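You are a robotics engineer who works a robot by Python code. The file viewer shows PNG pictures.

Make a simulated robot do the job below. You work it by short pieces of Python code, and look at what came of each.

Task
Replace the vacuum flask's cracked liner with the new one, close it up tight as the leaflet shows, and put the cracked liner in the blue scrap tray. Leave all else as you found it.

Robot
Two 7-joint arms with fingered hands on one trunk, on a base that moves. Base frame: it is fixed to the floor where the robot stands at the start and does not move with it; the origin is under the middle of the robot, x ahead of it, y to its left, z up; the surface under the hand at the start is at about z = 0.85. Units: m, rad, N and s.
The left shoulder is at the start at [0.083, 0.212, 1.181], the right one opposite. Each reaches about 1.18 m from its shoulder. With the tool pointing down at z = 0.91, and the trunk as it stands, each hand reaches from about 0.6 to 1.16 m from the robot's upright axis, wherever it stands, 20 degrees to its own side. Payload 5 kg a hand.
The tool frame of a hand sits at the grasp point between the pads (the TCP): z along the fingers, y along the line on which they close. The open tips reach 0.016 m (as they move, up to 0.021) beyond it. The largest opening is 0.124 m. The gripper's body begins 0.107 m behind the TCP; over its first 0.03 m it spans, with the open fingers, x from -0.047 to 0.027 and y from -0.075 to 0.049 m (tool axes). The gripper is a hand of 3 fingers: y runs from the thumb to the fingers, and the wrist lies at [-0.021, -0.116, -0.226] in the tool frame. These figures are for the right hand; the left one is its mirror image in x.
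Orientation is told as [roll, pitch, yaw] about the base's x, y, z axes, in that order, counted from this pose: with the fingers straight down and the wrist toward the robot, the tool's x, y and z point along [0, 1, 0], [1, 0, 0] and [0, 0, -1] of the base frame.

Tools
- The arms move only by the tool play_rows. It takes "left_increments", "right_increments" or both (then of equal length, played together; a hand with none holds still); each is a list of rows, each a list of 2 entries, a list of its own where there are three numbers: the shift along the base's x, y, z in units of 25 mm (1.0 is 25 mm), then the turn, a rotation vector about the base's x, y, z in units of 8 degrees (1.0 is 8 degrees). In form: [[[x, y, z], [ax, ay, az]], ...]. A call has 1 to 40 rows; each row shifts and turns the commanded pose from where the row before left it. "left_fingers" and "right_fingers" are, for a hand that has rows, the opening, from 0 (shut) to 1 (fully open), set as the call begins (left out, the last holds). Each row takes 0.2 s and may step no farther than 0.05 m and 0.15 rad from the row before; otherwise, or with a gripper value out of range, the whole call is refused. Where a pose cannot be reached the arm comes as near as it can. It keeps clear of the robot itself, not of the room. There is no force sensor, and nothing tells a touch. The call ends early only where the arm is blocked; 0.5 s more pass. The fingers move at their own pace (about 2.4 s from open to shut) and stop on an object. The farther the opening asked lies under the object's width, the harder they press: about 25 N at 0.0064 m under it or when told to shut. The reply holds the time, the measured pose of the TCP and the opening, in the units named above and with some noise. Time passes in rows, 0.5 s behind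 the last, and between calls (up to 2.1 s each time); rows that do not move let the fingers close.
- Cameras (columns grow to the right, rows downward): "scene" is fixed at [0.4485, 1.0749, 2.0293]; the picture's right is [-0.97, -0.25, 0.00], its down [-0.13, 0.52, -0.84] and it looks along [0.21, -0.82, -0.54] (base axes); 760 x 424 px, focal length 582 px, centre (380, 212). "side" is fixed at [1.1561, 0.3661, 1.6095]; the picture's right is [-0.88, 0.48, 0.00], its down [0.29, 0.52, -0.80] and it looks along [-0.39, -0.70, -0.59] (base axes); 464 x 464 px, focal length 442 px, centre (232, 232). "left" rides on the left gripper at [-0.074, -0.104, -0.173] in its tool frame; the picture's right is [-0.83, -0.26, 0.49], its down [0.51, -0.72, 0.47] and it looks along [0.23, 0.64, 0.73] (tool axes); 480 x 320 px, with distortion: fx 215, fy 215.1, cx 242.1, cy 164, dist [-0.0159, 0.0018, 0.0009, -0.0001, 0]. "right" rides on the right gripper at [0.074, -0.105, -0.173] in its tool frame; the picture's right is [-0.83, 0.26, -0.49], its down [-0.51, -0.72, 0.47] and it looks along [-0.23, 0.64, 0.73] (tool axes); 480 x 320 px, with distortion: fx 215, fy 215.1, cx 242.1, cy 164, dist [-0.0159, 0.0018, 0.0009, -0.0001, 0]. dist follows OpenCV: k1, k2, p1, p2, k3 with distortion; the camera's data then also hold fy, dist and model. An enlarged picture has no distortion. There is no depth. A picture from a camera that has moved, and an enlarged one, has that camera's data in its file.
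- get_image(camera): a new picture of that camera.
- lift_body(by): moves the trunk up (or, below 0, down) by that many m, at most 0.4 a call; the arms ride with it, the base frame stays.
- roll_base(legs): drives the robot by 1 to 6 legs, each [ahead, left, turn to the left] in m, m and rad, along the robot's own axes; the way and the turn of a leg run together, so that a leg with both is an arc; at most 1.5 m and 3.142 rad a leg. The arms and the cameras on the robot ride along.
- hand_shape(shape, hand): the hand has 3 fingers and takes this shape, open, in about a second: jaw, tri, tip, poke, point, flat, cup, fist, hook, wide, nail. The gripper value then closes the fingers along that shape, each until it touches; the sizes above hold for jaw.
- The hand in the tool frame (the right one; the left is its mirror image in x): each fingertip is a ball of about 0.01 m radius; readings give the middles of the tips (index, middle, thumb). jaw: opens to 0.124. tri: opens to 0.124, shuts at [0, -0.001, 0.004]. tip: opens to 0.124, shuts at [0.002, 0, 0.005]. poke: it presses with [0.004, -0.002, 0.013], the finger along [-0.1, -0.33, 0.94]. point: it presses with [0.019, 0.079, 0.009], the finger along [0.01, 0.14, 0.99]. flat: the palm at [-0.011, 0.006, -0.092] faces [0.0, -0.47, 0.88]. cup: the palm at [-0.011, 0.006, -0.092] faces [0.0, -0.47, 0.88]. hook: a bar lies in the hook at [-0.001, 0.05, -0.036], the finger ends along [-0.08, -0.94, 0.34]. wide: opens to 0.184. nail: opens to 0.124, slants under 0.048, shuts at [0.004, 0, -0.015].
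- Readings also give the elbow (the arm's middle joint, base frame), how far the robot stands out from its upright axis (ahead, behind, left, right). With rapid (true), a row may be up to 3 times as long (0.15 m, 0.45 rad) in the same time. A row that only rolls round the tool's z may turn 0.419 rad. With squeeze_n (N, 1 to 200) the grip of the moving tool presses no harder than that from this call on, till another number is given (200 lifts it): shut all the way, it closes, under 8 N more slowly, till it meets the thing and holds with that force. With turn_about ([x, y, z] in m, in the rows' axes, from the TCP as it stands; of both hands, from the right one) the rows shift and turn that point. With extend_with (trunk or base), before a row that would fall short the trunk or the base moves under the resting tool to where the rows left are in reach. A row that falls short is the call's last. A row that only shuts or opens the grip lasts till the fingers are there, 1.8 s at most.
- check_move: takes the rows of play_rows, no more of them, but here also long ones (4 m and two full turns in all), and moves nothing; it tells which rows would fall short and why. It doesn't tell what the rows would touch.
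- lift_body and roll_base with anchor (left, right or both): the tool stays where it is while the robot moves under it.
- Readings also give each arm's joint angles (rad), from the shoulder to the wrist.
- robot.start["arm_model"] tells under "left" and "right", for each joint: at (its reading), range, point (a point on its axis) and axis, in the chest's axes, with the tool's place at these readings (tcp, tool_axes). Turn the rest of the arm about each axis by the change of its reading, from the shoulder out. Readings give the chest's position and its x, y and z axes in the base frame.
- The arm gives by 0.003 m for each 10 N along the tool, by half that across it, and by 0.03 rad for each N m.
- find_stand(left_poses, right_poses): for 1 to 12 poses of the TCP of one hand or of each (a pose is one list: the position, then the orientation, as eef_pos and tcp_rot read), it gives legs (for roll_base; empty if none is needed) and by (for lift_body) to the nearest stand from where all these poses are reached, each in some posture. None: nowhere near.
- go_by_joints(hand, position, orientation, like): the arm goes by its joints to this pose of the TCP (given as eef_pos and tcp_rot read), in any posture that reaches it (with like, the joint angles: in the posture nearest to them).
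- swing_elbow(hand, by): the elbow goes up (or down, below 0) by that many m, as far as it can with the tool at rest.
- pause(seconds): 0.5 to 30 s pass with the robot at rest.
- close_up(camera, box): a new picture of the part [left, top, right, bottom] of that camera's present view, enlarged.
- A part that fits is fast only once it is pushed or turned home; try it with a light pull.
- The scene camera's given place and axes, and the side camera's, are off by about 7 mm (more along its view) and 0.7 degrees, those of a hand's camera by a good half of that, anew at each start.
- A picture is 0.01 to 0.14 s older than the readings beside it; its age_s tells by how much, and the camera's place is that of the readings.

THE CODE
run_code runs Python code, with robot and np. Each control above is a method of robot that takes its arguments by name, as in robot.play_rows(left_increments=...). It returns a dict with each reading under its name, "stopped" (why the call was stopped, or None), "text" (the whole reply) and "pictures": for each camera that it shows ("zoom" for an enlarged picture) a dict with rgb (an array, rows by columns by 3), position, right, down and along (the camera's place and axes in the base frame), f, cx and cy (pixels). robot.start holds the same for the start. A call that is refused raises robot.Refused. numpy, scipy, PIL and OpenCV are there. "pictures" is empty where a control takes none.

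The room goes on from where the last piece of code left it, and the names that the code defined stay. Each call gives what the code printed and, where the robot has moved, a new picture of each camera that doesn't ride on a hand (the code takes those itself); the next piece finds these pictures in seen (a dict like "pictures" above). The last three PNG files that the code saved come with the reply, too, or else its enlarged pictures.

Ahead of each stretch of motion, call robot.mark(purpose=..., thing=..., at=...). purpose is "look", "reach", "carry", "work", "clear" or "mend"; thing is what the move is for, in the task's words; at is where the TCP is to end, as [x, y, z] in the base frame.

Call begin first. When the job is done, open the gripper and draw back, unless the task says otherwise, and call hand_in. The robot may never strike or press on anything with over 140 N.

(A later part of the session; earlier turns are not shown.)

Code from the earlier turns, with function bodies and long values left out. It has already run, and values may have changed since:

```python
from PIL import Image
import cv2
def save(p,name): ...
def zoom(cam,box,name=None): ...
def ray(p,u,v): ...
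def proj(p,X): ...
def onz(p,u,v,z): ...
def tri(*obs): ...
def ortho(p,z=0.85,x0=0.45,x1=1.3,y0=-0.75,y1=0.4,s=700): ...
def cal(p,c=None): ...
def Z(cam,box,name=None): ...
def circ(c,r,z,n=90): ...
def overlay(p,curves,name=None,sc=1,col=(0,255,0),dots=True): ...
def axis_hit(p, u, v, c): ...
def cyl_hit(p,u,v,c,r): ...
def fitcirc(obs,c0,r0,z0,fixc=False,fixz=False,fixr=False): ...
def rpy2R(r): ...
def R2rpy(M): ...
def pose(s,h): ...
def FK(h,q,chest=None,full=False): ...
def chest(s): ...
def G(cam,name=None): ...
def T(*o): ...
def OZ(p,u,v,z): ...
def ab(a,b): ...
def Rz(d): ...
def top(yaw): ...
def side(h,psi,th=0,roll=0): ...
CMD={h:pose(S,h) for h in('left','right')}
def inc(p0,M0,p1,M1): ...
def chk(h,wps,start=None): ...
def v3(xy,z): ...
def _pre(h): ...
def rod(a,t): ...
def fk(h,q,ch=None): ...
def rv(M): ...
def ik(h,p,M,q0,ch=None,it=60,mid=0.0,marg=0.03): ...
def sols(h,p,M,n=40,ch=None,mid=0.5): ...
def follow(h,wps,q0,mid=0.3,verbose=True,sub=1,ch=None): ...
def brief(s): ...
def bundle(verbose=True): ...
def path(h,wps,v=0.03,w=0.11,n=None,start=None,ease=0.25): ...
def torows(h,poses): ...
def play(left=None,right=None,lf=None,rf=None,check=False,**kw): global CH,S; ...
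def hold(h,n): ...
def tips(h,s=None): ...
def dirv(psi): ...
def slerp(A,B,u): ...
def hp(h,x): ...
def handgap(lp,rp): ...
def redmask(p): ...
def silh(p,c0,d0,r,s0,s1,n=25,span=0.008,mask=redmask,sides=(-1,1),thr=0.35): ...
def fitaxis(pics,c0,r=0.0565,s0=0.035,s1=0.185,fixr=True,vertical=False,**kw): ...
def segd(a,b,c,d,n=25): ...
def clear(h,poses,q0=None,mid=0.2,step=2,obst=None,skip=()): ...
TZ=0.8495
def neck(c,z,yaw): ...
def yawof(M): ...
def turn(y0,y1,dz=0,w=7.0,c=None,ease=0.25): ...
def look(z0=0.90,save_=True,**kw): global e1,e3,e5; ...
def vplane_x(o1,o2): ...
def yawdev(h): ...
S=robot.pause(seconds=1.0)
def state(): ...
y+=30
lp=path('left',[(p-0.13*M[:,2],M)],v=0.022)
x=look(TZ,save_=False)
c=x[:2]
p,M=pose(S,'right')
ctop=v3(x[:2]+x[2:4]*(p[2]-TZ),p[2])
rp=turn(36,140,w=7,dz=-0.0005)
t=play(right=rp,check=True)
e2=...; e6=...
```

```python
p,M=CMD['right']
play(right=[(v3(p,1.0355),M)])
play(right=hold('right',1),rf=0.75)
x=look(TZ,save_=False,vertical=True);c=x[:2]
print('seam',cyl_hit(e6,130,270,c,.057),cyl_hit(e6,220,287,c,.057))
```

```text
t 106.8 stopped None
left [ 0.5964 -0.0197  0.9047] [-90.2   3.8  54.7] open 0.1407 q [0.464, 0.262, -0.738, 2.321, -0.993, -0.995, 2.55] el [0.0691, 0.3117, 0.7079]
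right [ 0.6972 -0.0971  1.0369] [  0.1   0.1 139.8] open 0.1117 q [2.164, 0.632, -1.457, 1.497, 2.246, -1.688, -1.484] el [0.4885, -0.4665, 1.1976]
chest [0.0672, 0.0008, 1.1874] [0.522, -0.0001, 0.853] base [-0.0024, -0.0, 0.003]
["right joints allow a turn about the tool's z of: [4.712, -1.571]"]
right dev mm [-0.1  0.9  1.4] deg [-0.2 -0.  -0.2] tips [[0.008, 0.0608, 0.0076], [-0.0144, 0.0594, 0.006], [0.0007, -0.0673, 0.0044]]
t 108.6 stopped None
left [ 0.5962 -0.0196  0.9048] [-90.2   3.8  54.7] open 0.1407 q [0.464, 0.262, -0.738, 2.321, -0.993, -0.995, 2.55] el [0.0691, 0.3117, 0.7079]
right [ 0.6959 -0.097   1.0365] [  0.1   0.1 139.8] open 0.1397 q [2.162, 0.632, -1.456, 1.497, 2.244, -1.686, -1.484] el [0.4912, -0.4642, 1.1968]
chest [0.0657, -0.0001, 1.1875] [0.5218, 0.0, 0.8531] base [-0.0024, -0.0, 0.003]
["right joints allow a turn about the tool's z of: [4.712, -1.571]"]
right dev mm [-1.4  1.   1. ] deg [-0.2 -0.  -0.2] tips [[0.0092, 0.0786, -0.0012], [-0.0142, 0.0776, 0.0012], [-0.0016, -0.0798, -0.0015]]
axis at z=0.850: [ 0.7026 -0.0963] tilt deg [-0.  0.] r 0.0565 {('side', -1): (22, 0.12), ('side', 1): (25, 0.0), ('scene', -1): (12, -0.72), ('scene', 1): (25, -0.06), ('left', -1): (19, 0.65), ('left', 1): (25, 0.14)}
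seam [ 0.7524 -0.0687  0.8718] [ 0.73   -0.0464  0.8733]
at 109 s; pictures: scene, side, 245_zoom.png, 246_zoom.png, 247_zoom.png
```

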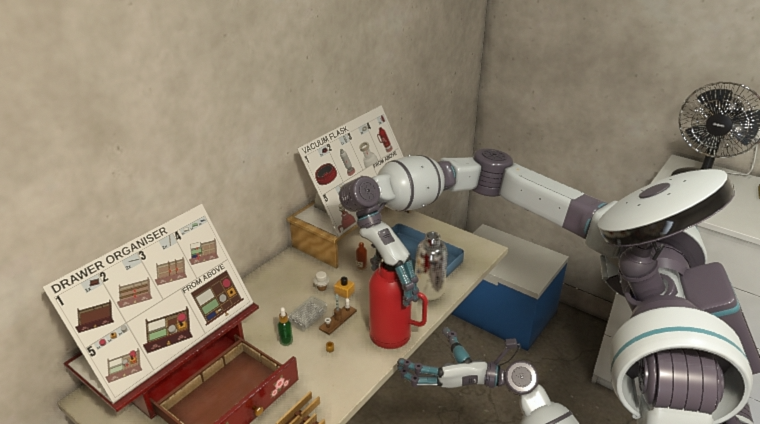

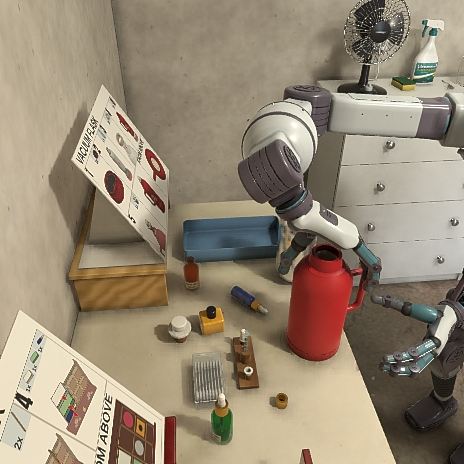

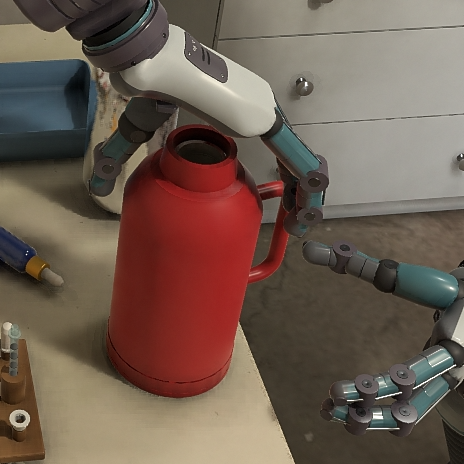

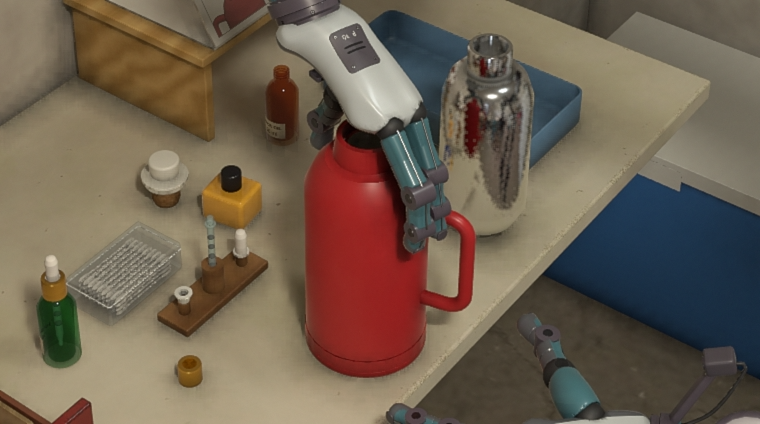

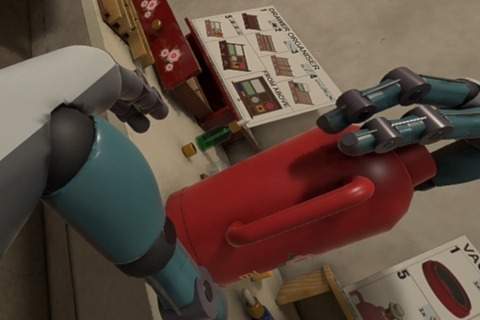

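```python
W=c.copy();AX=np.array([-0.0035,-0.0015,0])
def back(y0,y1,z,c,rise=0.022,w=8.2,zend=None):
    p,M=CMD['right'];c0=(p+M@AX)[:2];zend=z if zend is None else zend
    ease=0.15;N=int(np.ceil(abs(y1-y0)/w/(1-ease)));tt_=(np.arange(N)+0.5)/N;vel=np.minimum(1,np.minimum(tt_,1-tt_)/ease);u=np.cumsum(vel)/vel.sum()
    sm=lambda t:(lambda s:s*s*(3-2*s))(np.clip(t,0,1))
    out=[]
    for i,x in enumerate(u):
        t=(i+1)/N;zz=p[2]+(z+rise-p[2])*sm(t/0.3)+(zend-z-rise)*sm((t-0.86)/0.14)
        out.append(neck(c0+(c-c0)*sm(t/0.3),zz,y0+(y1-y0)*x))
    return out
rp=back(140,-50,1.034,W)
print([(round(yawof(M)),round(p[2],3)) for p,M in rp[-9:]])
t=play(right=rp,check=True);print(handgap([CMD['left']],rp).min())
if 'every row' in t:
    robot.mark(purpose='reach',thing="vacuum flask's shell, for the next stroke",at=[0.706,-0.095,1.034])
    play(right=rp)
    play(right=hold('right',1),rf=0.0);state()
    x=look(TZ,save_=False)
    p,M=pose(S,'right');ctop=v3(x[:2]+x[2:4]*(p[2]-TZ),p[2]);print(ctop,'in tool',M.T@(ctop-p))
    e2=Z('scene',[350,300,450,370],'z2.png');e6=Z('side',[280,310,360,380],'z1.png');e3=Z('left',[200,150,380,320],'z3.png')
```

```text
[(-3, np.float64(1.056)), (-11, np.float64(1.056)), (-19, np.float64(1.056)), (-27, np.float64(1.056)), (-35, np.float64(1.056)), (-41, np.float64(1.053)), (-46, np.float64(1.045)), (-49, np.float64(1.038)), (-50, np.float64(1.034))]
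28 rows: every row is in reach
right fingertips at the last pose, as now bent (base frame): [[0.763, -0.15, 1.035], [0.744, -0.164, 1.033], [0.654, -0.034, 1.036]]
0.12
t 114.8 stopped None
left [ 0.5961 -0.0197  0.905 ] [-90.2   3.8  54.7] open 0.1407 q [0.466, 0.26, -0.738, 2.323, -0.991, -0.997, 2.546] el [0.0698, 0.31, 0.7068]
right [ 0.705  -0.0947  1.0351] [  0.1   0.1 -49.9] open 0.1388 q [2.494, 0.564, -1.826, 1.965, 1.323, -1.796, 2.192] el [0.4804, -0.4366, 1.323]
chest [0.0664, 0.0004, 1.1867] [0.5224, 0.0, 0.8527] base [-0.0024, -0.0, 0.003]
["right joints allow a turn about the tool's z of: [1.396, -4.887]"]
right dev mm [-1.2  0.5  1.1] deg [ 0.1 -0.1  0.1] tips [[0.0086, 0.0784, 0.0003], [-0.0148, 0.0791, 0.0008], [-0.0016, -0.0798, -0.0015]]
t 116.5 stopped None
left [ 0.5962 -0.0196  0.9049] [-90.1   3.9  54.9] open 0.1407 q [0.466, 0.26, -0.738, 2.323, -0.991, -0.997, 2.548] el [0.0698, 0.31, 0.7068]
right [ 0.706  -0.0944  1.0337] [  0.1   0.1 -49.9] open 0.1072 q [2.503, 0.56, -1.84, 1.965, 1.33, -1.787, 2.196] el [0.4814, -0.4358, 1.3243]
chest [0.0665, 0.0004, 1.1867] [0.5224, 0.0, 0.8527] base [-0.0024, -0.0, 0.003]
["right joints allow a turn about the tool's z of: [1.396, -4.887]"]
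right dev mm [-0.2  0.8 -0.3] deg [ 0.1 -0.1  0.1] tips [[0.0087, 0.0626, 0.005], [-0.0165, 0.0633, 0.0047], [0.0009, -0.0638, 0.0039]]
dev -0.1 0.1 L [[-0.0082, 0.0794, -0.0013], [0.0166, 0.0798, 0.0018], [-0.0004, -0.0802, -0.0014]] R [[0.0087, 0.0626, 0.005], [-0.0165, 0.0633, 0.0047], [0.0009, -0.0638, 0.0039]]
axis at z=0.850: [ 0.703  -0.0966] tilt deg [-0.13  0.14] r 0.0565 {('side', -1): (22, 0.21), ('side', 1): (25, -0.06), ('scene', -1): (19, -0.6), ('scene', 1): (25, -0.13), ('left', -1): (20, 0.57), ('left', 1): (25, -0.05)}
[ 0.7026 -0.0962  1.0337] in tool [-0.0037 -0.0008 -0.    ]
at 117 s; pictures: scene, side, z2.png, z1.png, z3.png
```

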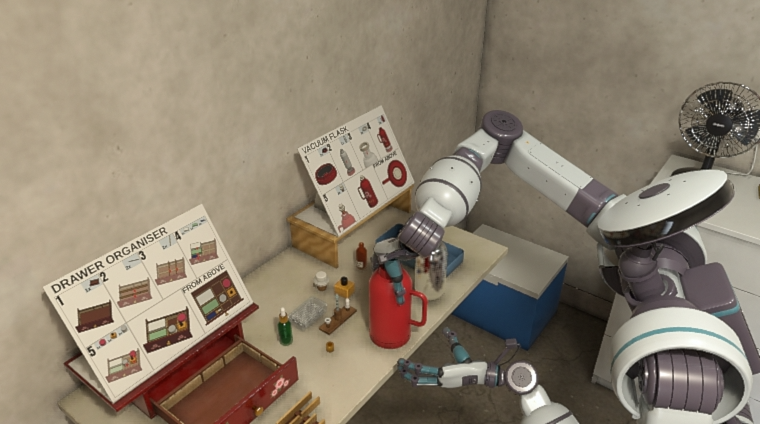

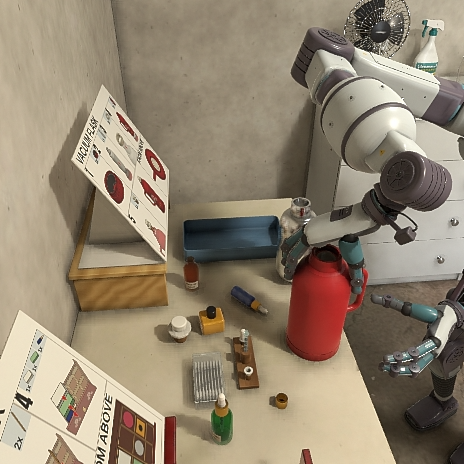

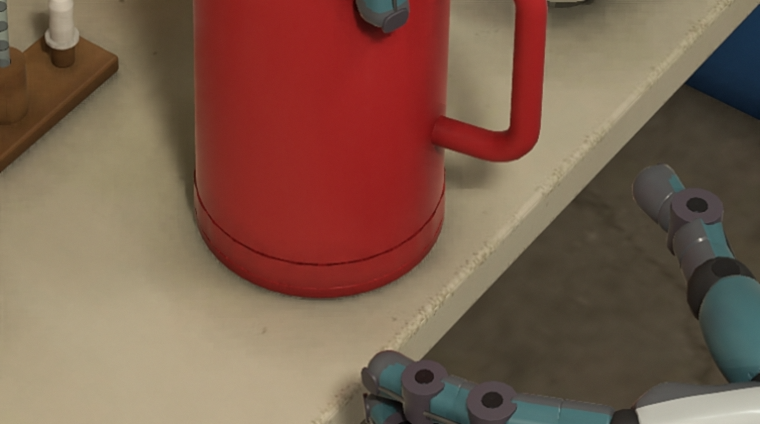

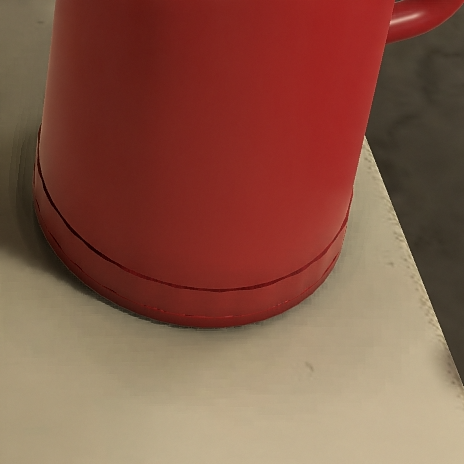

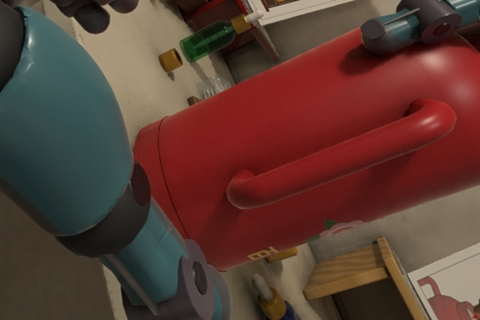

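```python
robot.mark(purpose='work',thing="vacuum flask's shell, unscrew it",at=[0.70,-0.098,1.034])
p,M=CMD['right']
rp=turn(-50,140,w=8,ease=0.15)
rp=[(q+[0,0,-0.002*min(1,(i+1)/2)+0.001*i/len(rp)],Mq) for i,(q,Mq) in enumerate(rp)]
play(right=rp);state()
e2=Z('scene',[350,300,450,370],'z2.png');e6=Z('side',[280,310,360,380],'z1.png');e3=Z('left',[200,150,380,320],'z3.png')
```

```text
t 122.6 stopped None
left [ 0.5958 -0.0195  0.905 ] [-90.2   4.   54.8] open 0.1407 q [0.466, 0.26, -0.738, 2.323, -0.991, -0.997, 2.548] el [0.0703, 0.312, 0.7089]
right [ 0.6983 -0.0963  1.0364] [ -0.3  -0.1 140.1] open 0.1066 q [2.199, 0.634, -1.511, 1.494, 2.278, -1.66, -1.515] el [0.4895, -0.4668, 1.211]
chest [0.066, 0.0005, 1.1867] [0.5221, 0.0001, 0.8529] base [-0.0024, -0.0, 0.003]
["right joints allow a turn about the tool's z of: [4.712, -1.571]"]
right dev mm [-0.9  1.7  3.4] deg [ 0.3 -0.2  0.1] tips [[0.0087, 0.0614, 0.0051], [-0.0154, 0.0622, 0.0049], [-0.0014, -0.0641, 0.0034]]
dev -0.21 0.15 L [[-0.0082, 0.0794, -0.0013], [0.0166, 0.0798, 0.0018], [-0.0004, -0.0802, -0.0014]] R [[0.0087, 0.0614, 0.0051], [-0.0154, 0.0622, 0.0049], [-0.0014, -0.0641, 0.0034]]
at 123 s; pictures: scene, side, z2.png, z1.png, z3.png
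```

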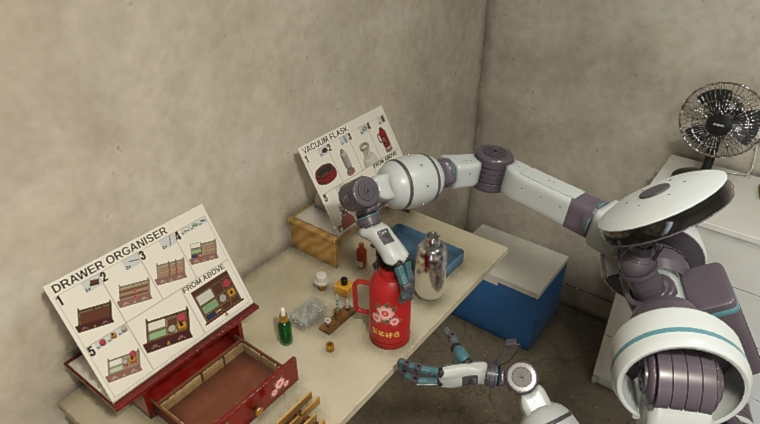

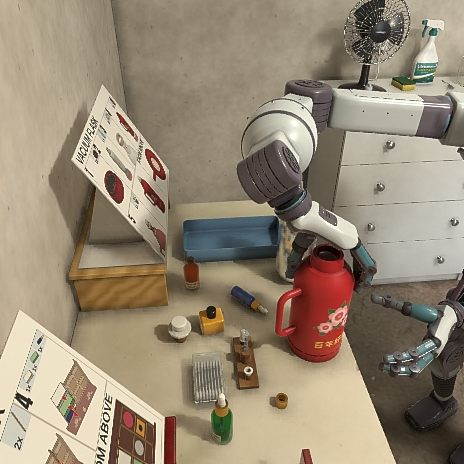

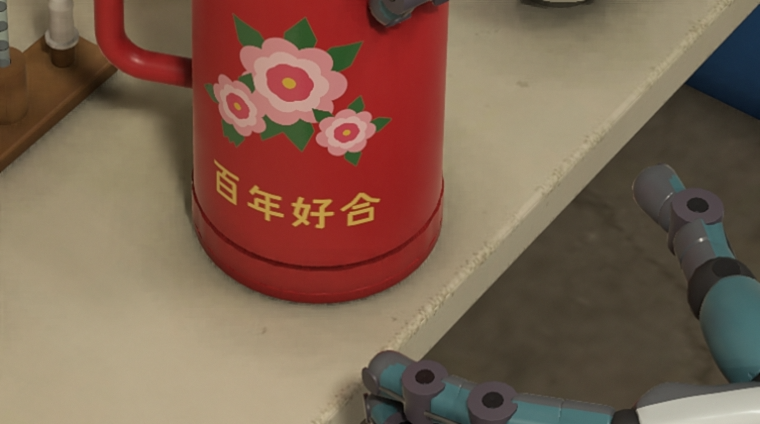

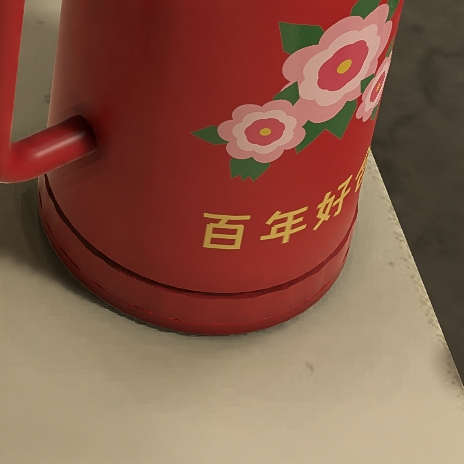

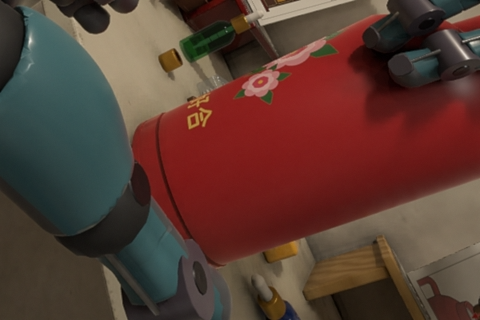

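```python
p,M=CMD['right']
play(right=path('right',[(v3(p,1.043),M)],n=3));state()
e2=Z('scene',[350,300,450,370],'z2.png');e6=Z('side',[280,310,360,380],'z1.png');e3=Z('left',[200,150,380,320],'z3.png')
```

```text
t 123.7 stopped None
left [ 0.5966 -0.0195  0.9048] [-90.1   3.9  54.9] open 0.1407 q [0.466, 0.26, -0.738, 2.323, -0.991, -0.997, 2.548] el [0.0685, 0.3124, 0.708]
right [ 0.6974 -0.0999  1.0408] [  0.1   0.2 140.1] open 0.1066 q [2.204, 0.632, -1.506, 1.491, 2.278, -1.674, -1.506] el [0.4885, -0.4646, 1.2123]
chest [0.0662, 0.0008, 1.1862] [0.5229, 0.0, 0.8524] base [-0.0024, -0.0, 0.003]
["right joints allow a turn about the tool's z of: [4.712, -1.571]"]
right dev mm [-1.8 -1.9 -2.2] deg [-0.2 -0.1  0.1] tips [[0.0087, 0.0614, 0.0051], [-0.0152, 0.0621, 0.0049], [-0.0014, -0.0641, 0.0034]]
dev -0.1 0.09 L [[-0.0082, 0.0794, -0.0013], [0.0166, 0.0798, 0.0018], [-0.0004, -0.0802, -0.0014]] R [[0.0087, 0.0614, 0.0051], [-0.0152, 0.0621, 0.0049], [-0.0014, -0.0641, 0.0034]]
at 124 s; pictures: scene, side, z2.png, z1.png, z3.png
```

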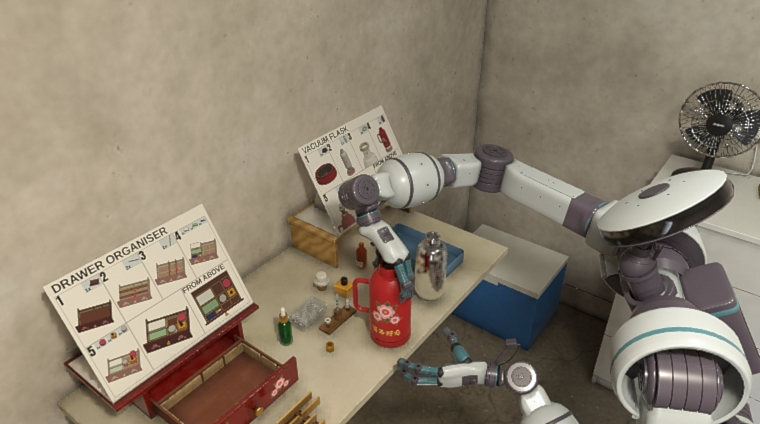

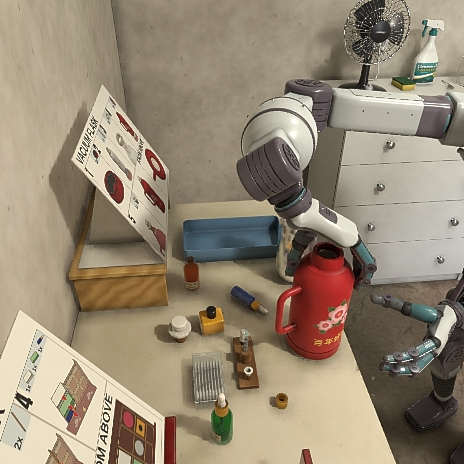

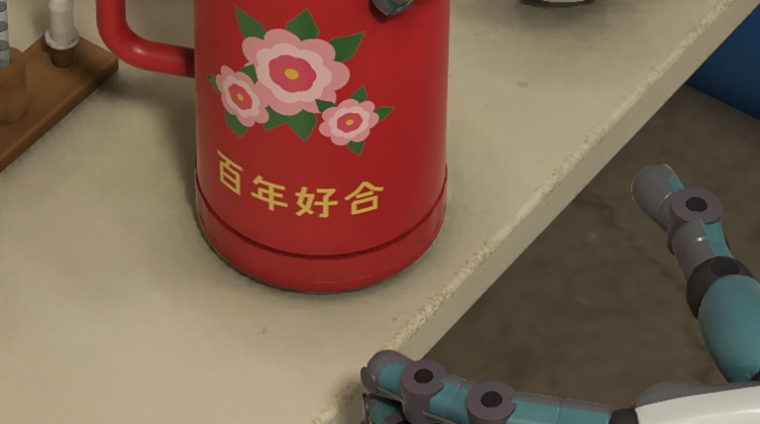

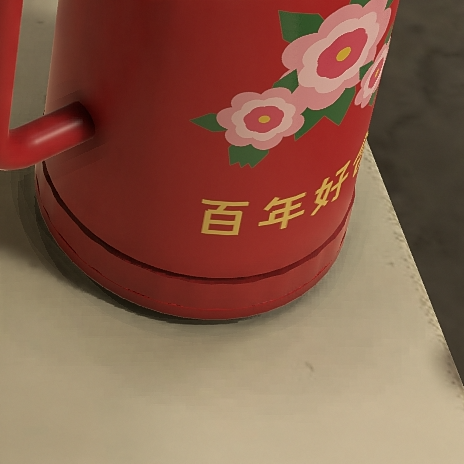

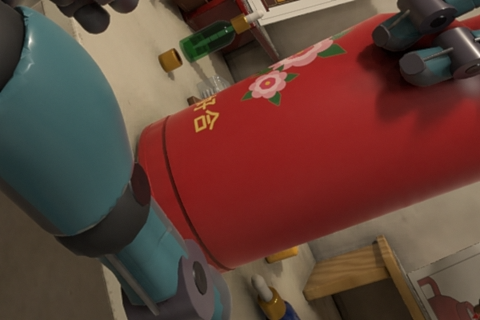

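```python
p,M=CMD['right']
play(right=path('right',[(v3(p,1.0355),M)],n=3))
play(right=hold('right',1),rf=0.75)
x=look(TZ,save_=False,vertical=True);W=x[:2].copy()
robot.mark(purpose='reach',thing="vacuum flask's shell, for the next stroke",at=[0.706,-0.095,1.037])
play(right=back(140,-50,1.0365,W))
play(right=hold('right',1),rf=0.0);state()
z_before=pose(S,'right')[0][2]
robot.mark(purpose='work',thing="vacuum flask's shell, unscrew it",at=[0.70,-0.098,1.038])
rp=turn(-50,140,w=8,ease=0.15)
rp=[(q+[0,0,-0.002*min(1,(i+1)/2)+0.0015*i/len(rp)],Mq) for i,(q,Mq) in enumerate(rp)]
play(right=rp);state()
print('rise',pose(S,'right')[0][2]-z_before)
e2=Z('scene',[350,300,450,370],'z2.png');e6=Z('side',[280,310,360,380],'z1.png');e3=Z('left',[200,150,380,320],'z3.png')
```

```text
t 124.8 stopped None
left [ 0.596  -0.0198  0.905 ] [-90.1   3.9  54.9] open 0.1407 q [0.466, 0.26, -0.738, 2.323, -0.991, -0.997, 2.548] el [0.0685, 0.3124, 0.708]
right [ 0.6985 -0.0985  1.0368] [  0.    0.1 140.1] open 0.1066 q [2.196, 0.634, -1.504, 1.491, 2.272, -1.67, -1.51] el [0.4904, -0.467, 1.2083]
chest [0.0662, -0.0006, 1.1859] [0.5222, -0.0002, 0.8528] base [-0.0024, -0.0, 0.003]
["right joints allow a turn about the tool's z of: [4.712, -1.571]"]
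right dev mm [-0.7 -0.5  1.3] deg [-0.  -0.   0.1] tips [[0.0087, 0.0614, 0.0051], [-0.0152, 0.0621, 0.0049], [0.0004, -0.0634, 0.0044]]
t 126.3 stopped None
left [ 0.5961 -0.0196  0.9049] [-90.1   3.9  54.9] open 0.1407 q [0.466, 0.26, -0.738, 2.323, -0.991, -0.997, 2.548] el [0.0685, 0.3124, 0.708]
right [ 0.6978 -0.0973  1.0359] [  0.    0.2 140.1] open 0.1348 q [2.196, 0.634, -1.506, 1.492, 2.269, -1.669, -1.51] el [0.4904, -0.467, 1.2083]
chest [0.0664, -0.0004, 1.1859] [0.5224, 0.0, 0.8527] base [-0.0024, -0.0, 0.003]
["right joints allow a turn about the tool's z of: [4.712, -1.571]"]
right dev mm [-1.4  0.7  0.4] deg [-0.1 -0.1  0.1] tips [[0.0089, 0.076, 0.0018], [-0.0153, 0.0774, 0.0005], [-0.0002, -0.0795, -0.0015]]
axis at z=0.850: [ 0.7016 -0.0968] tilt deg [-0. -0.] r 0.0565 {('side', -1): (15, 0.26), ('side', 1): (20, -0.24), ('scene', -1): (17, -0.78), ('scene', 1): (22, 0.05), ('left', -1): (21, 0.59), ('left', 1): (13, 0.27)}
t 132.4 stopped None
left [ 0.5958 -0.0197  0.9047] [-90.2   3.9  54.8] open 0.1407 q [0.464, 0.26, -0.738, 2.323, -0.991, -0.995, 2.548] el [0.0704, 0.3145, 0.7071]
right [ 0.7036 -0.0948  1.0369] [  0.1   0.  -49.9] open 0.1348 q [2.574, 0.545, -1.918, 1.969, 1.377, -1.726, 2.211] el [0.4741, -0.427, 1.3521]
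chest [0.0662, -0.0006, 1.1859] [0.5222, -0.0001, 0.8528] base [-0.0024, -0.0, 0.003]
["right joints allow a turn about the tool's z of: [1.396, -4.887]"]
right dev mm [-1.7  0.9  0.4] deg [ 0.1 -0.1  0.1] tips [[0.0078, 0.0764, 0.0019], [-0.0153, 0.0774, 0.0005], [-0.0002, -0.0795, -0.0015]]
t 134.7 stopped None
left [ 0.5962 -0.0197  0.9048] [-90.2   3.9  54.7] open 0.1407 q [0.466, 0.26, -0.738, 2.323, -0.991, -0.997, 2.546] el [0.0704, 0.3145, 0.7071]
right [ 0.7039 -0.0946  1.037 ] [  0.1   0.5 -49.8] open 0.1066 q [2.574, 0.546, -1.916, 1.967, 1.382, -1.724, 2.206] el [0.4717, -0.4296, 1.3522]
chest [0.0666, -0.0005, 1.1858] [0.5226, -0.0001, 0.8526] base [-0.0024, -0.0, 0.003]
["right joints allow a turn about the tool's z of: [1.396, -4.887]"]
right dev mm [-1.4  1.1  0.5] deg [0.4 0.3 0.2] tips [[0.0097, 0.0569, 0.0054], [-0.016, 0.057, 0.004], [0.0013, -0.0675, 0.0033]]
dev -0.27 0.15 L [[-0.0082, 0.0794, -0.0013], [0.0166, 0.0798, 0.0018], [-0.0004, -0.0802, -0.0014]] R [[0.0097, 0.0569, 0.0054], [-0.016, 0.057, 0.004], [0.0013, -0.0675, 0.0033]]
t 140.8 stopped None
left [ 0.594  -0.0192  0.9063] [-90.2   4.   54.8] open 0.1407 q [0.468, 0.26, -0.74, 2.325, -0.99, -0.998, 2.545] el [0.0714, 0.3148, 0.707]
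right [ 0.697  -0.0983  1.0384] [ -0.2   0.3 139.7] open 0.1074 q [2.253, 0.639, -1.583, 1.499, 2.314, -1.63, -1.531] el [0.4869, -0.4693, 1.2287]
chest [0.066, -0.0003, 1.1857] [0.5232, 0.0, 0.8522] base [-0.0024, -0.0, 0.003]
["right joints allow a turn about the tool's z of: [4.712, -1.571]"]
right dev mm [-1.2  0.2  2.5] deg [-0.1 -0.4 -0.3] tips [[0.008, 0.0569, 0.006], [-0.0163, 0.0586, 0.0044], [0.0011, -0.0695, 0.0029]]
dev -0.21 -0.31 L [[-0.0082, 0.0794, -0.0013], [0.0166, 0.0798, 0.0018], [-0.0004, -0.0802, -0.0014]] R [[0.008, 0.0569, 0.006], [-0.0163, 0.0586, 0.0044], [0.0011, -0.0695, 0.0029]]
rise 0.0014000000000000679
at 141 s; pictures: scene, side, z2.png, z1.png, z3.png
```

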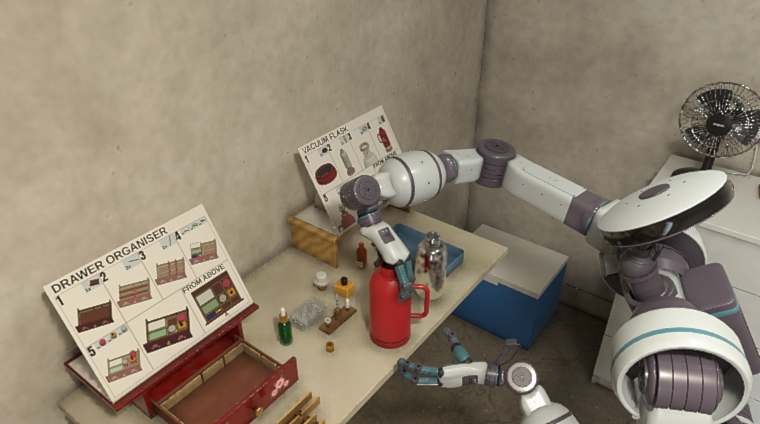

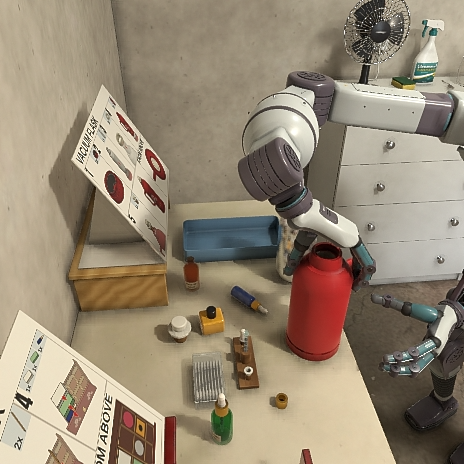

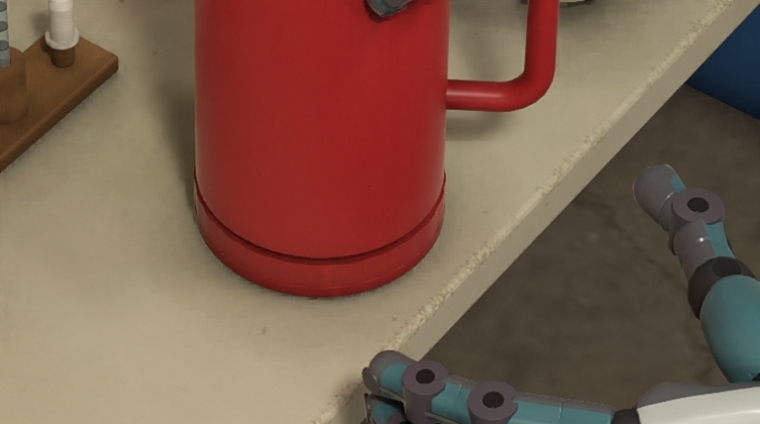

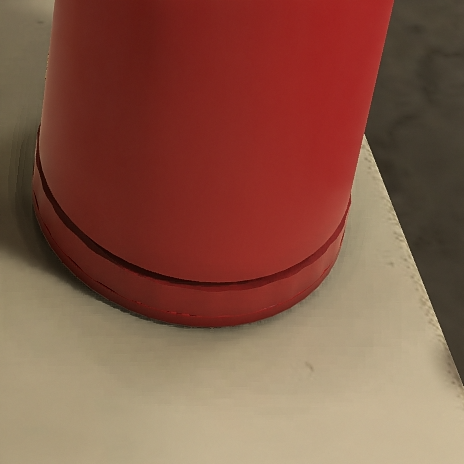

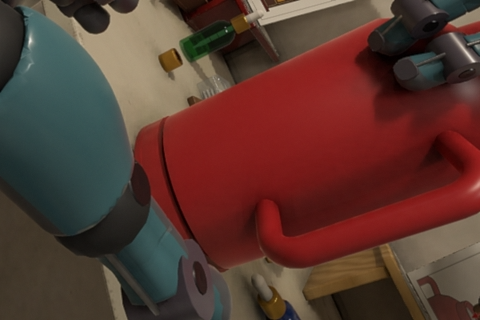

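```python
p,M=CMD['right']
play(right=path('right',[(v3(p,1.0455),M)],n=3));state()
e2=Z('scene',[350,300,450,370],'z2.png');e6=Z('side',[280,310,360,380],'z1.png');e3=Z('left',[200,150,380,320],'z3.png')
```

```text
t 141.9 stopped None
left [ 0.5951 -0.0184  0.904 ] [-90.1   4.   54.7] open 0.1407 q [0.469, 0.26, -0.74, 2.327, -0.99, -1.0, 2.545] el [0.0714, 0.3148, 0.707]
right [ 0.6977 -0.0972  1.0437] [  0.1  -0.1 139.8] open 0.1076 q [2.257, 0.634, -1.574, 1.492, 2.321, -1.644, -1.525] el [0.4854, -0.4647, 1.2279]
chest [0.0674, 0.0002, 1.1855] [0.524, 0.0, 0.8517] base [-0.0024, -0.0, 0.003]
["right joints allow a turn about the tool's z of: [4.712, -1.571]"]
right dev mm [-0.5  1.3 -1.8] deg [-0.1  0.1 -0.2] tips [[0.0075, 0.0582, 0.0057], [-0.0163, 0.0586, 0.0044], [0.0004, -0.0682, 0.0033]]
dev -0.28 -0.2 L [[-0.0082, 0.0794, -0.0013], [0.0166, 0.0798, 0.0018], [-0.0004, -0.0802, -0.0014]] R [[0.0075, 0.0582, 0.0057], [-0.0163, 0.0586, 0.0044], [0.0004, -0.0682, 0.0033]]
at 142 s; pictures: scene, side, z2.png, z1.png, z3.png
```

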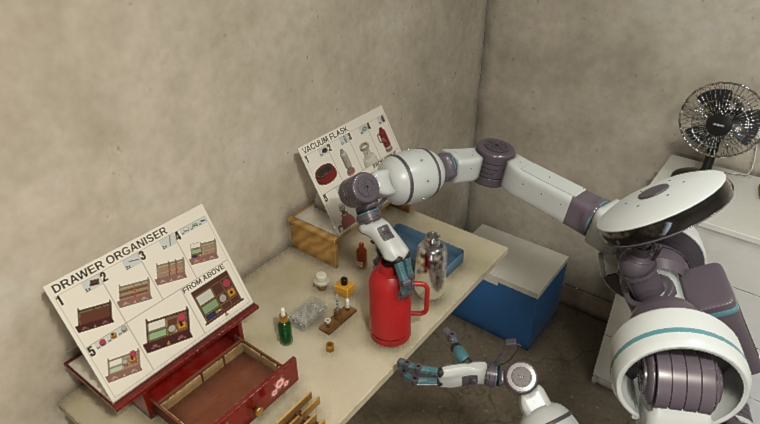

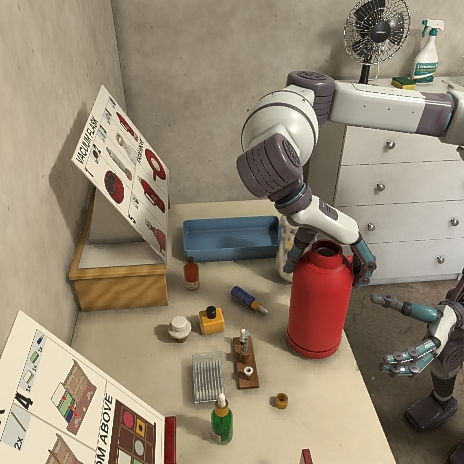

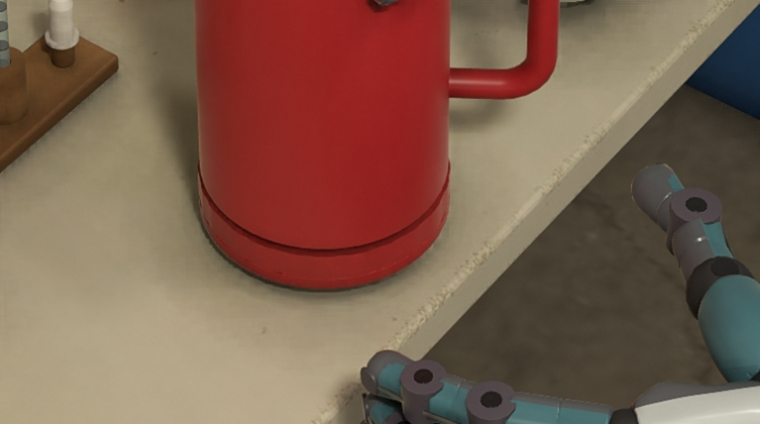

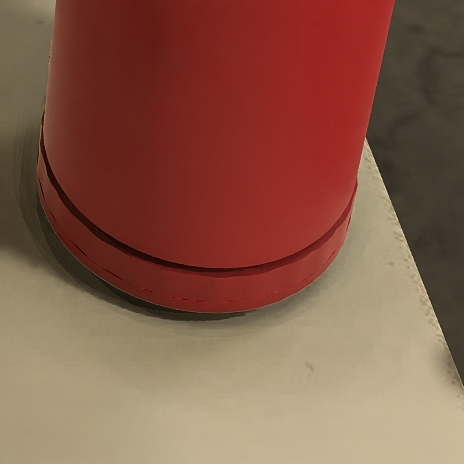

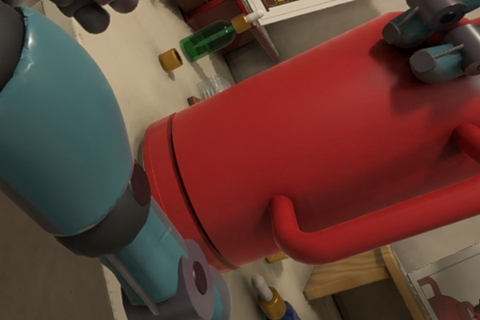

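```python
def stroke(zg,y0=-50,y1=140):
    global W
    p,M=CMD['right']
    play(right=path('right',[(v3(p,zg),M)],n=3))
    play(right=hold('right',1),rf=0.75)
    x=look(TZ,save_=False,vertical=True);W=x[:2].copy()
    robot.mark(purpose='reach',thing="vacuum flask's shell, for the next stroke",at=[float(W[0]),float(W[1]),zg])
    play(right=back(yawof(M),y0,zg+0.001,W))
    play(right=hold('right',1),rf=0.0);state()
    z_before=pose(S,'right')[0][2]
    robot.mark(purpose='work',thing="vacuum flask's shell, unscrew it",at=[float(W[0]),float(W[1]),zg])
    rp=turn(y0,y1,w=8,ease=0.15)
    rp=[(q+[0,0,-0.002*min(1,(i+1)/2)+0.0012*i/len(rp)],Mq) for i,(q,Mq) in enumerate(rp)]
    play(right=rp);state()
    print('rise',pose(S,'right')[0][2]-z_before)
stroke(1.0375)
e6=Z('side',[280,310,360,380],'z1.png')
ZFREE=pose(S,'right')[0][2]
p,M=CMD['right']
play(right=path('right',[(v3(p,ZFREE+0.007),M)],n=3));state()
e2=Z('scene',[350,300,450,370],'z2.png');e3=Z('left',[200,150,380,320],'z3.png')
```

```text
t 143.2 stopped None
left [ 0.5949 -0.0185  0.904 ] [-90.1   4.   54.7] open 0.1407 q [0.468, 0.26, -0.738, 2.325, -0.99, -0.998, 2.545] el [0.0714, 0.3148, 0.707]
right [ 0.6971 -0.0979  1.0403] [  0.   -0.1 139.8] open 0.1076 q [2.248, 0.637, -1.573, 1.496, 2.314, -1.639, -1.527] el [0.4851, -0.4689, 1.2247]
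chest [0.0671, 0.0001, 1.1855] [0.5238, -0.0001, 0.8519] base [-0.0024, -0.0, 0.003]
["right joints allow a turn about the tool's z of: [4.712, -1.571]"]
right dev mm [-1.1  0.6  2.8] deg [ 0.   0.  -0.2] tips [[0.0075, 0.0582, 0.0057], [-0.0163, 0.0586, 0.0044], [0.0004, -0.0682, 0.0033]]
t 145.2 stopped None
left [ 0.5947 -0.0184  0.9041] [-90.1   4.   54.7] open 0.1407 q [0.468, 0.26, -0.738, 2.325, -0.99, -0.998, 2.545] el [0.0714, 0.3148, 0.707]
right [ 0.6971 -0.0977  1.0403] [  0.1  -0.1 139.8] open 0.1369 q [2.246, 0.635, -1.571, 1.494, 2.314, -1.641, -1.527] el [0.4854, -0.4672, 1.226]
chest [0.0664, -0.001, 1.1843] [0.5235, 0.0, 0.852] base [-0.0024, -0.0, 0.003]
["right joints allow a turn about the tool's z of: [4.712, -1.571]"]
right dev mm [-1.1  0.8  2.8] deg [-0.1  0.1 -0.2] tips [[0.009, 0.0783, 0.0004], [-0.0148, 0.0787, 0.0017], [-0.0003, -0.0782, -0.0007]]
axis at z=0.850: [ 0.7028 -0.0954] tilt deg [-0.  0.] r 0.0565 {('side', -1): (25, -0.1), ('side', 1): (25, 0.18), ('scene', -1): (14, -0.23), ('scene', 1): (25, -0.48), ('left', -1): (5, 0.38), ('left', 1): (25, 0.62)}
t 151.2 stopped None
left [ 0.5948 -0.0186  0.904 ] [-90.1   4.   54.7] open 0.1407 q [0.466, 0.262, -0.738, 2.323, -0.991, -0.997, 2.55] el [0.0711, 0.3145, 0.7077]
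right [ 0.7053 -0.0943  1.0395] [  0.1   0.  -50.1] open 0.1371 q [2.594, 0.536, -1.936, 1.963, 1.389, -1.714, 2.21] el [0.4699, -0.4272, 1.3611]
chest [0.0673, 0.0006, 1.1869] [0.5223, -0.0002, 0.8528] base [-0.0024, -0.0, 0.003]
["right joints allow a turn about the tool's z of: [1.396, -4.887]"]
right dev mm [-1.1 -0.   1. ] deg [ 0.  -0.  -0.1] tips [[0.009, 0.0783, 0.0004], [-0.0148, 0.0787, 0.0017], [-0.0003, -0.0782, -0.0007]]
t 153.0 stopped None
left [ 0.5947 -0.0184  0.9041] [-90.1   4.   54.7] open 0.1407 q [0.466, 0.262, -0.738, 2.323, -0.991, -0.997, 2.55] el [0.0711, 0.3145, 0.7077]
right [ 0.7041 -0.0935  1.041 ] [ -0.1   0.2 -49.8] open 0.1116 q [2.594, 0.538, -1.934, 1.963, 1.391, -1.71, 2.206] el [0.4707, -0.4255, 1.3592]
chest [0.0671, 0.0008, 1.187] [0.5221, 0.0, 0.8529] base [-0.0024, -0.0, 0.003]
["right joints allow a turn about the tool's z of: [1.396, -4.887]"]
right dev mm [-2.3  0.8  2.5] deg [0.1 0.2 0.2] tips [[0.0092, 0.0621, 0.005], [-0.0147, 0.0614, 0.0055], [-0.0005, -0.0638, 0.0034]]
dev -0.28 0.21 L [[-0.0082, 0.0794, -0.0013], [0.0166, 0.0798, 0.0018], [-0.0004, -0.0802, -0.0014]] R [[0.0092, 0.0621, 0.005], [-0.0147, 0.0614, 0.0055], [-0.0005, -0.0638, 0.0034]]
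t 159.0 stopped None
left [ 0.5933 -0.0192  0.9048] [-90.2   3.8  54.7] open 0.1407 q [0.468, 0.26, -0.738, 2.325, -0.99, -0.998, 2.546] el [0.0705, 0.3101, 0.7055]
right [ 0.6983 -0.0968  1.0418] [ -0.4  -0.1 139.8] open 0.11 q [2.239, 0.635, -1.559, 1.491, 2.309, -1.642, -1.525] el [0.4873, -0.4673, 1.2265]
chest [0.0651, -0.0007, 1.1853] [0.5225, -0.0001, 0.8527] base [-0.0024, -0.0, 0.003]
["right joints allow a turn about the tool's z of: [4.712, -1.571]"]
right dev mm [-1.1  0.3  4.1] deg [ 0.3 -0.2 -0.2] tips [[0.0076, 0.0595, 0.006], [-0.0162, 0.0608, 0.0048], [-0.0006, -0.0647, 0.0041]]
dev -0.27 -0.2 L [[-0.0082, 0.0794, -0.0013], [0.0166, 0.0798, 0.0018], [-0.0004, -0.0802, -0.0014]] R [[0.0076, 0.0595, 0.006], [-0.0162, 0.0608, 0.0048], [-0.0006, -0.0647, 0.0041]]
rise 0.0008000000000001339
t 159.9 stopped None
left [ 0.5957 -0.0189  0.9042] [-90.1   3.9  54.8] open 0.1407 q [0.468, 0.26, -0.738, 2.325, -0.99, -0.998, 2.546] el [0.0705, 0.3101, 0.7055]
right [ 0.6986 -0.0977  1.046 ] [  0.1  -0.2 139.9] open 0.1111 q [2.264, 0.632, -1.585, 1.487, 2.33, -1.641, -1.534] el [0.4866, -0.4648, 1.2283]
chest [0.0665, -0.0003, 1.1863] [0.5235, -0.0001, 0.852] base [-0.0025, -0.0, 0.003]
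["right joints allow a turn about the tool's z of: [4.712, -1.571]"]
right dev mm [-0.8 -0.6 -2.8] deg [ 0.1  0.2 -0.1] tips [[0.0096, 0.0615, 0.0055], [-0.0155, 0.0607, 0.0051], [-0.0006, -0.0647, 0.0041]]
dev -0.16 -0.14 L [[-0.0082, 0.0794, -0.0013], [0.0166, 0.0798, 0.0018], [-0.0004, -0.0802, -0.0014]] R [[0.0096, 0.0615, 0.0055], [-0.0155, 0.0607, 0.0051], [-0.0006, -0.0647, 0.0041]]
at 160 s; pictures: scene, side, z1.png, z2.png, z3.png
```

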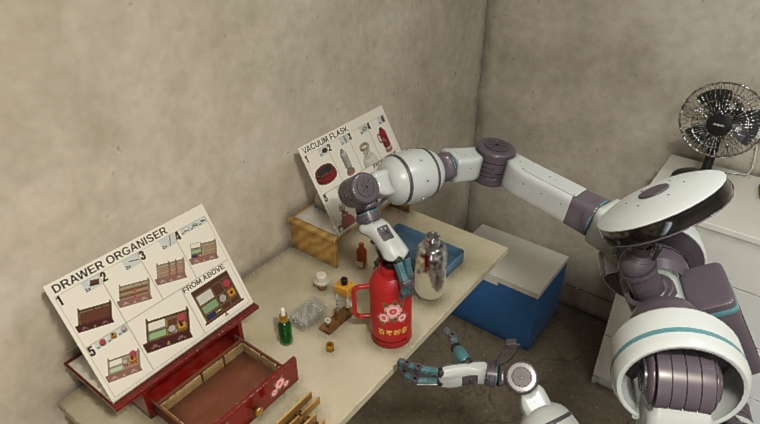

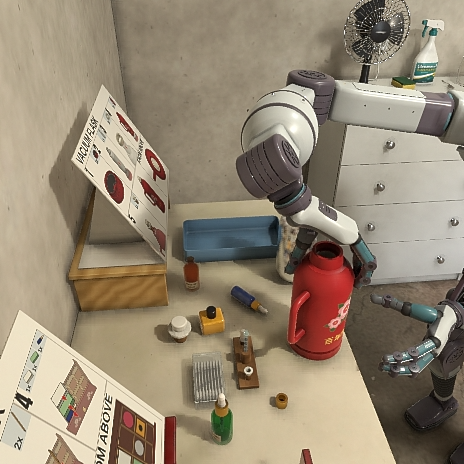

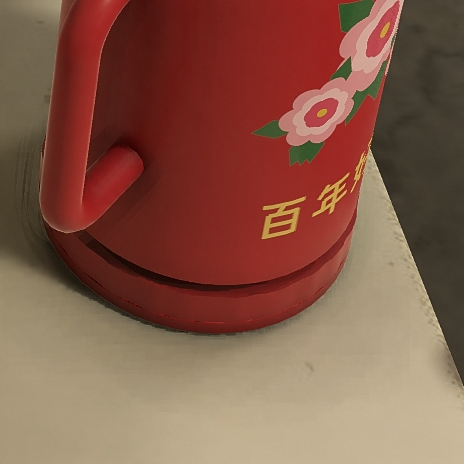

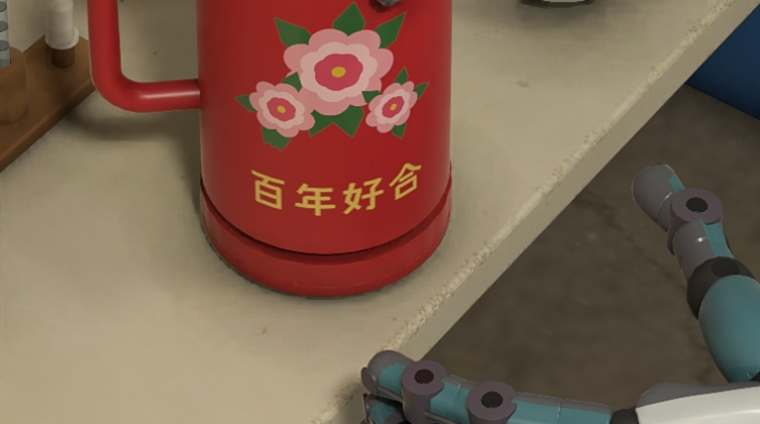

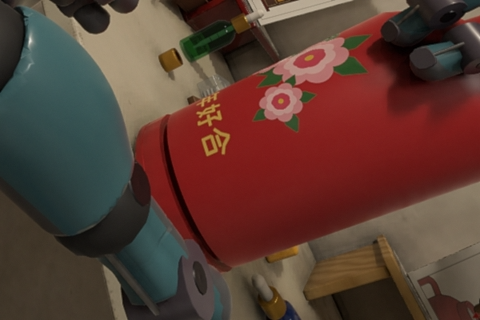

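```python
e7=Z('side',[280,310,360,380],'z1.png')
a=np.asarray(e6['rgb']).astype(np.uint8);b=np.asarray(e7['rgb']).astype(np.uint8)
Image.fromarray(cv2.resize(np.hstack([a[190:360,20:380],b[190:360,20:380]]),None,fx=1.6,fy=1.6,interpolation=cv2.INTER_CUBIC)).save('z2.png')
e8=Z('left',[225,200,325,300],'z3.png')
```

```text
at 160 s; pictures: z1.png, z2.png, z3.png
```

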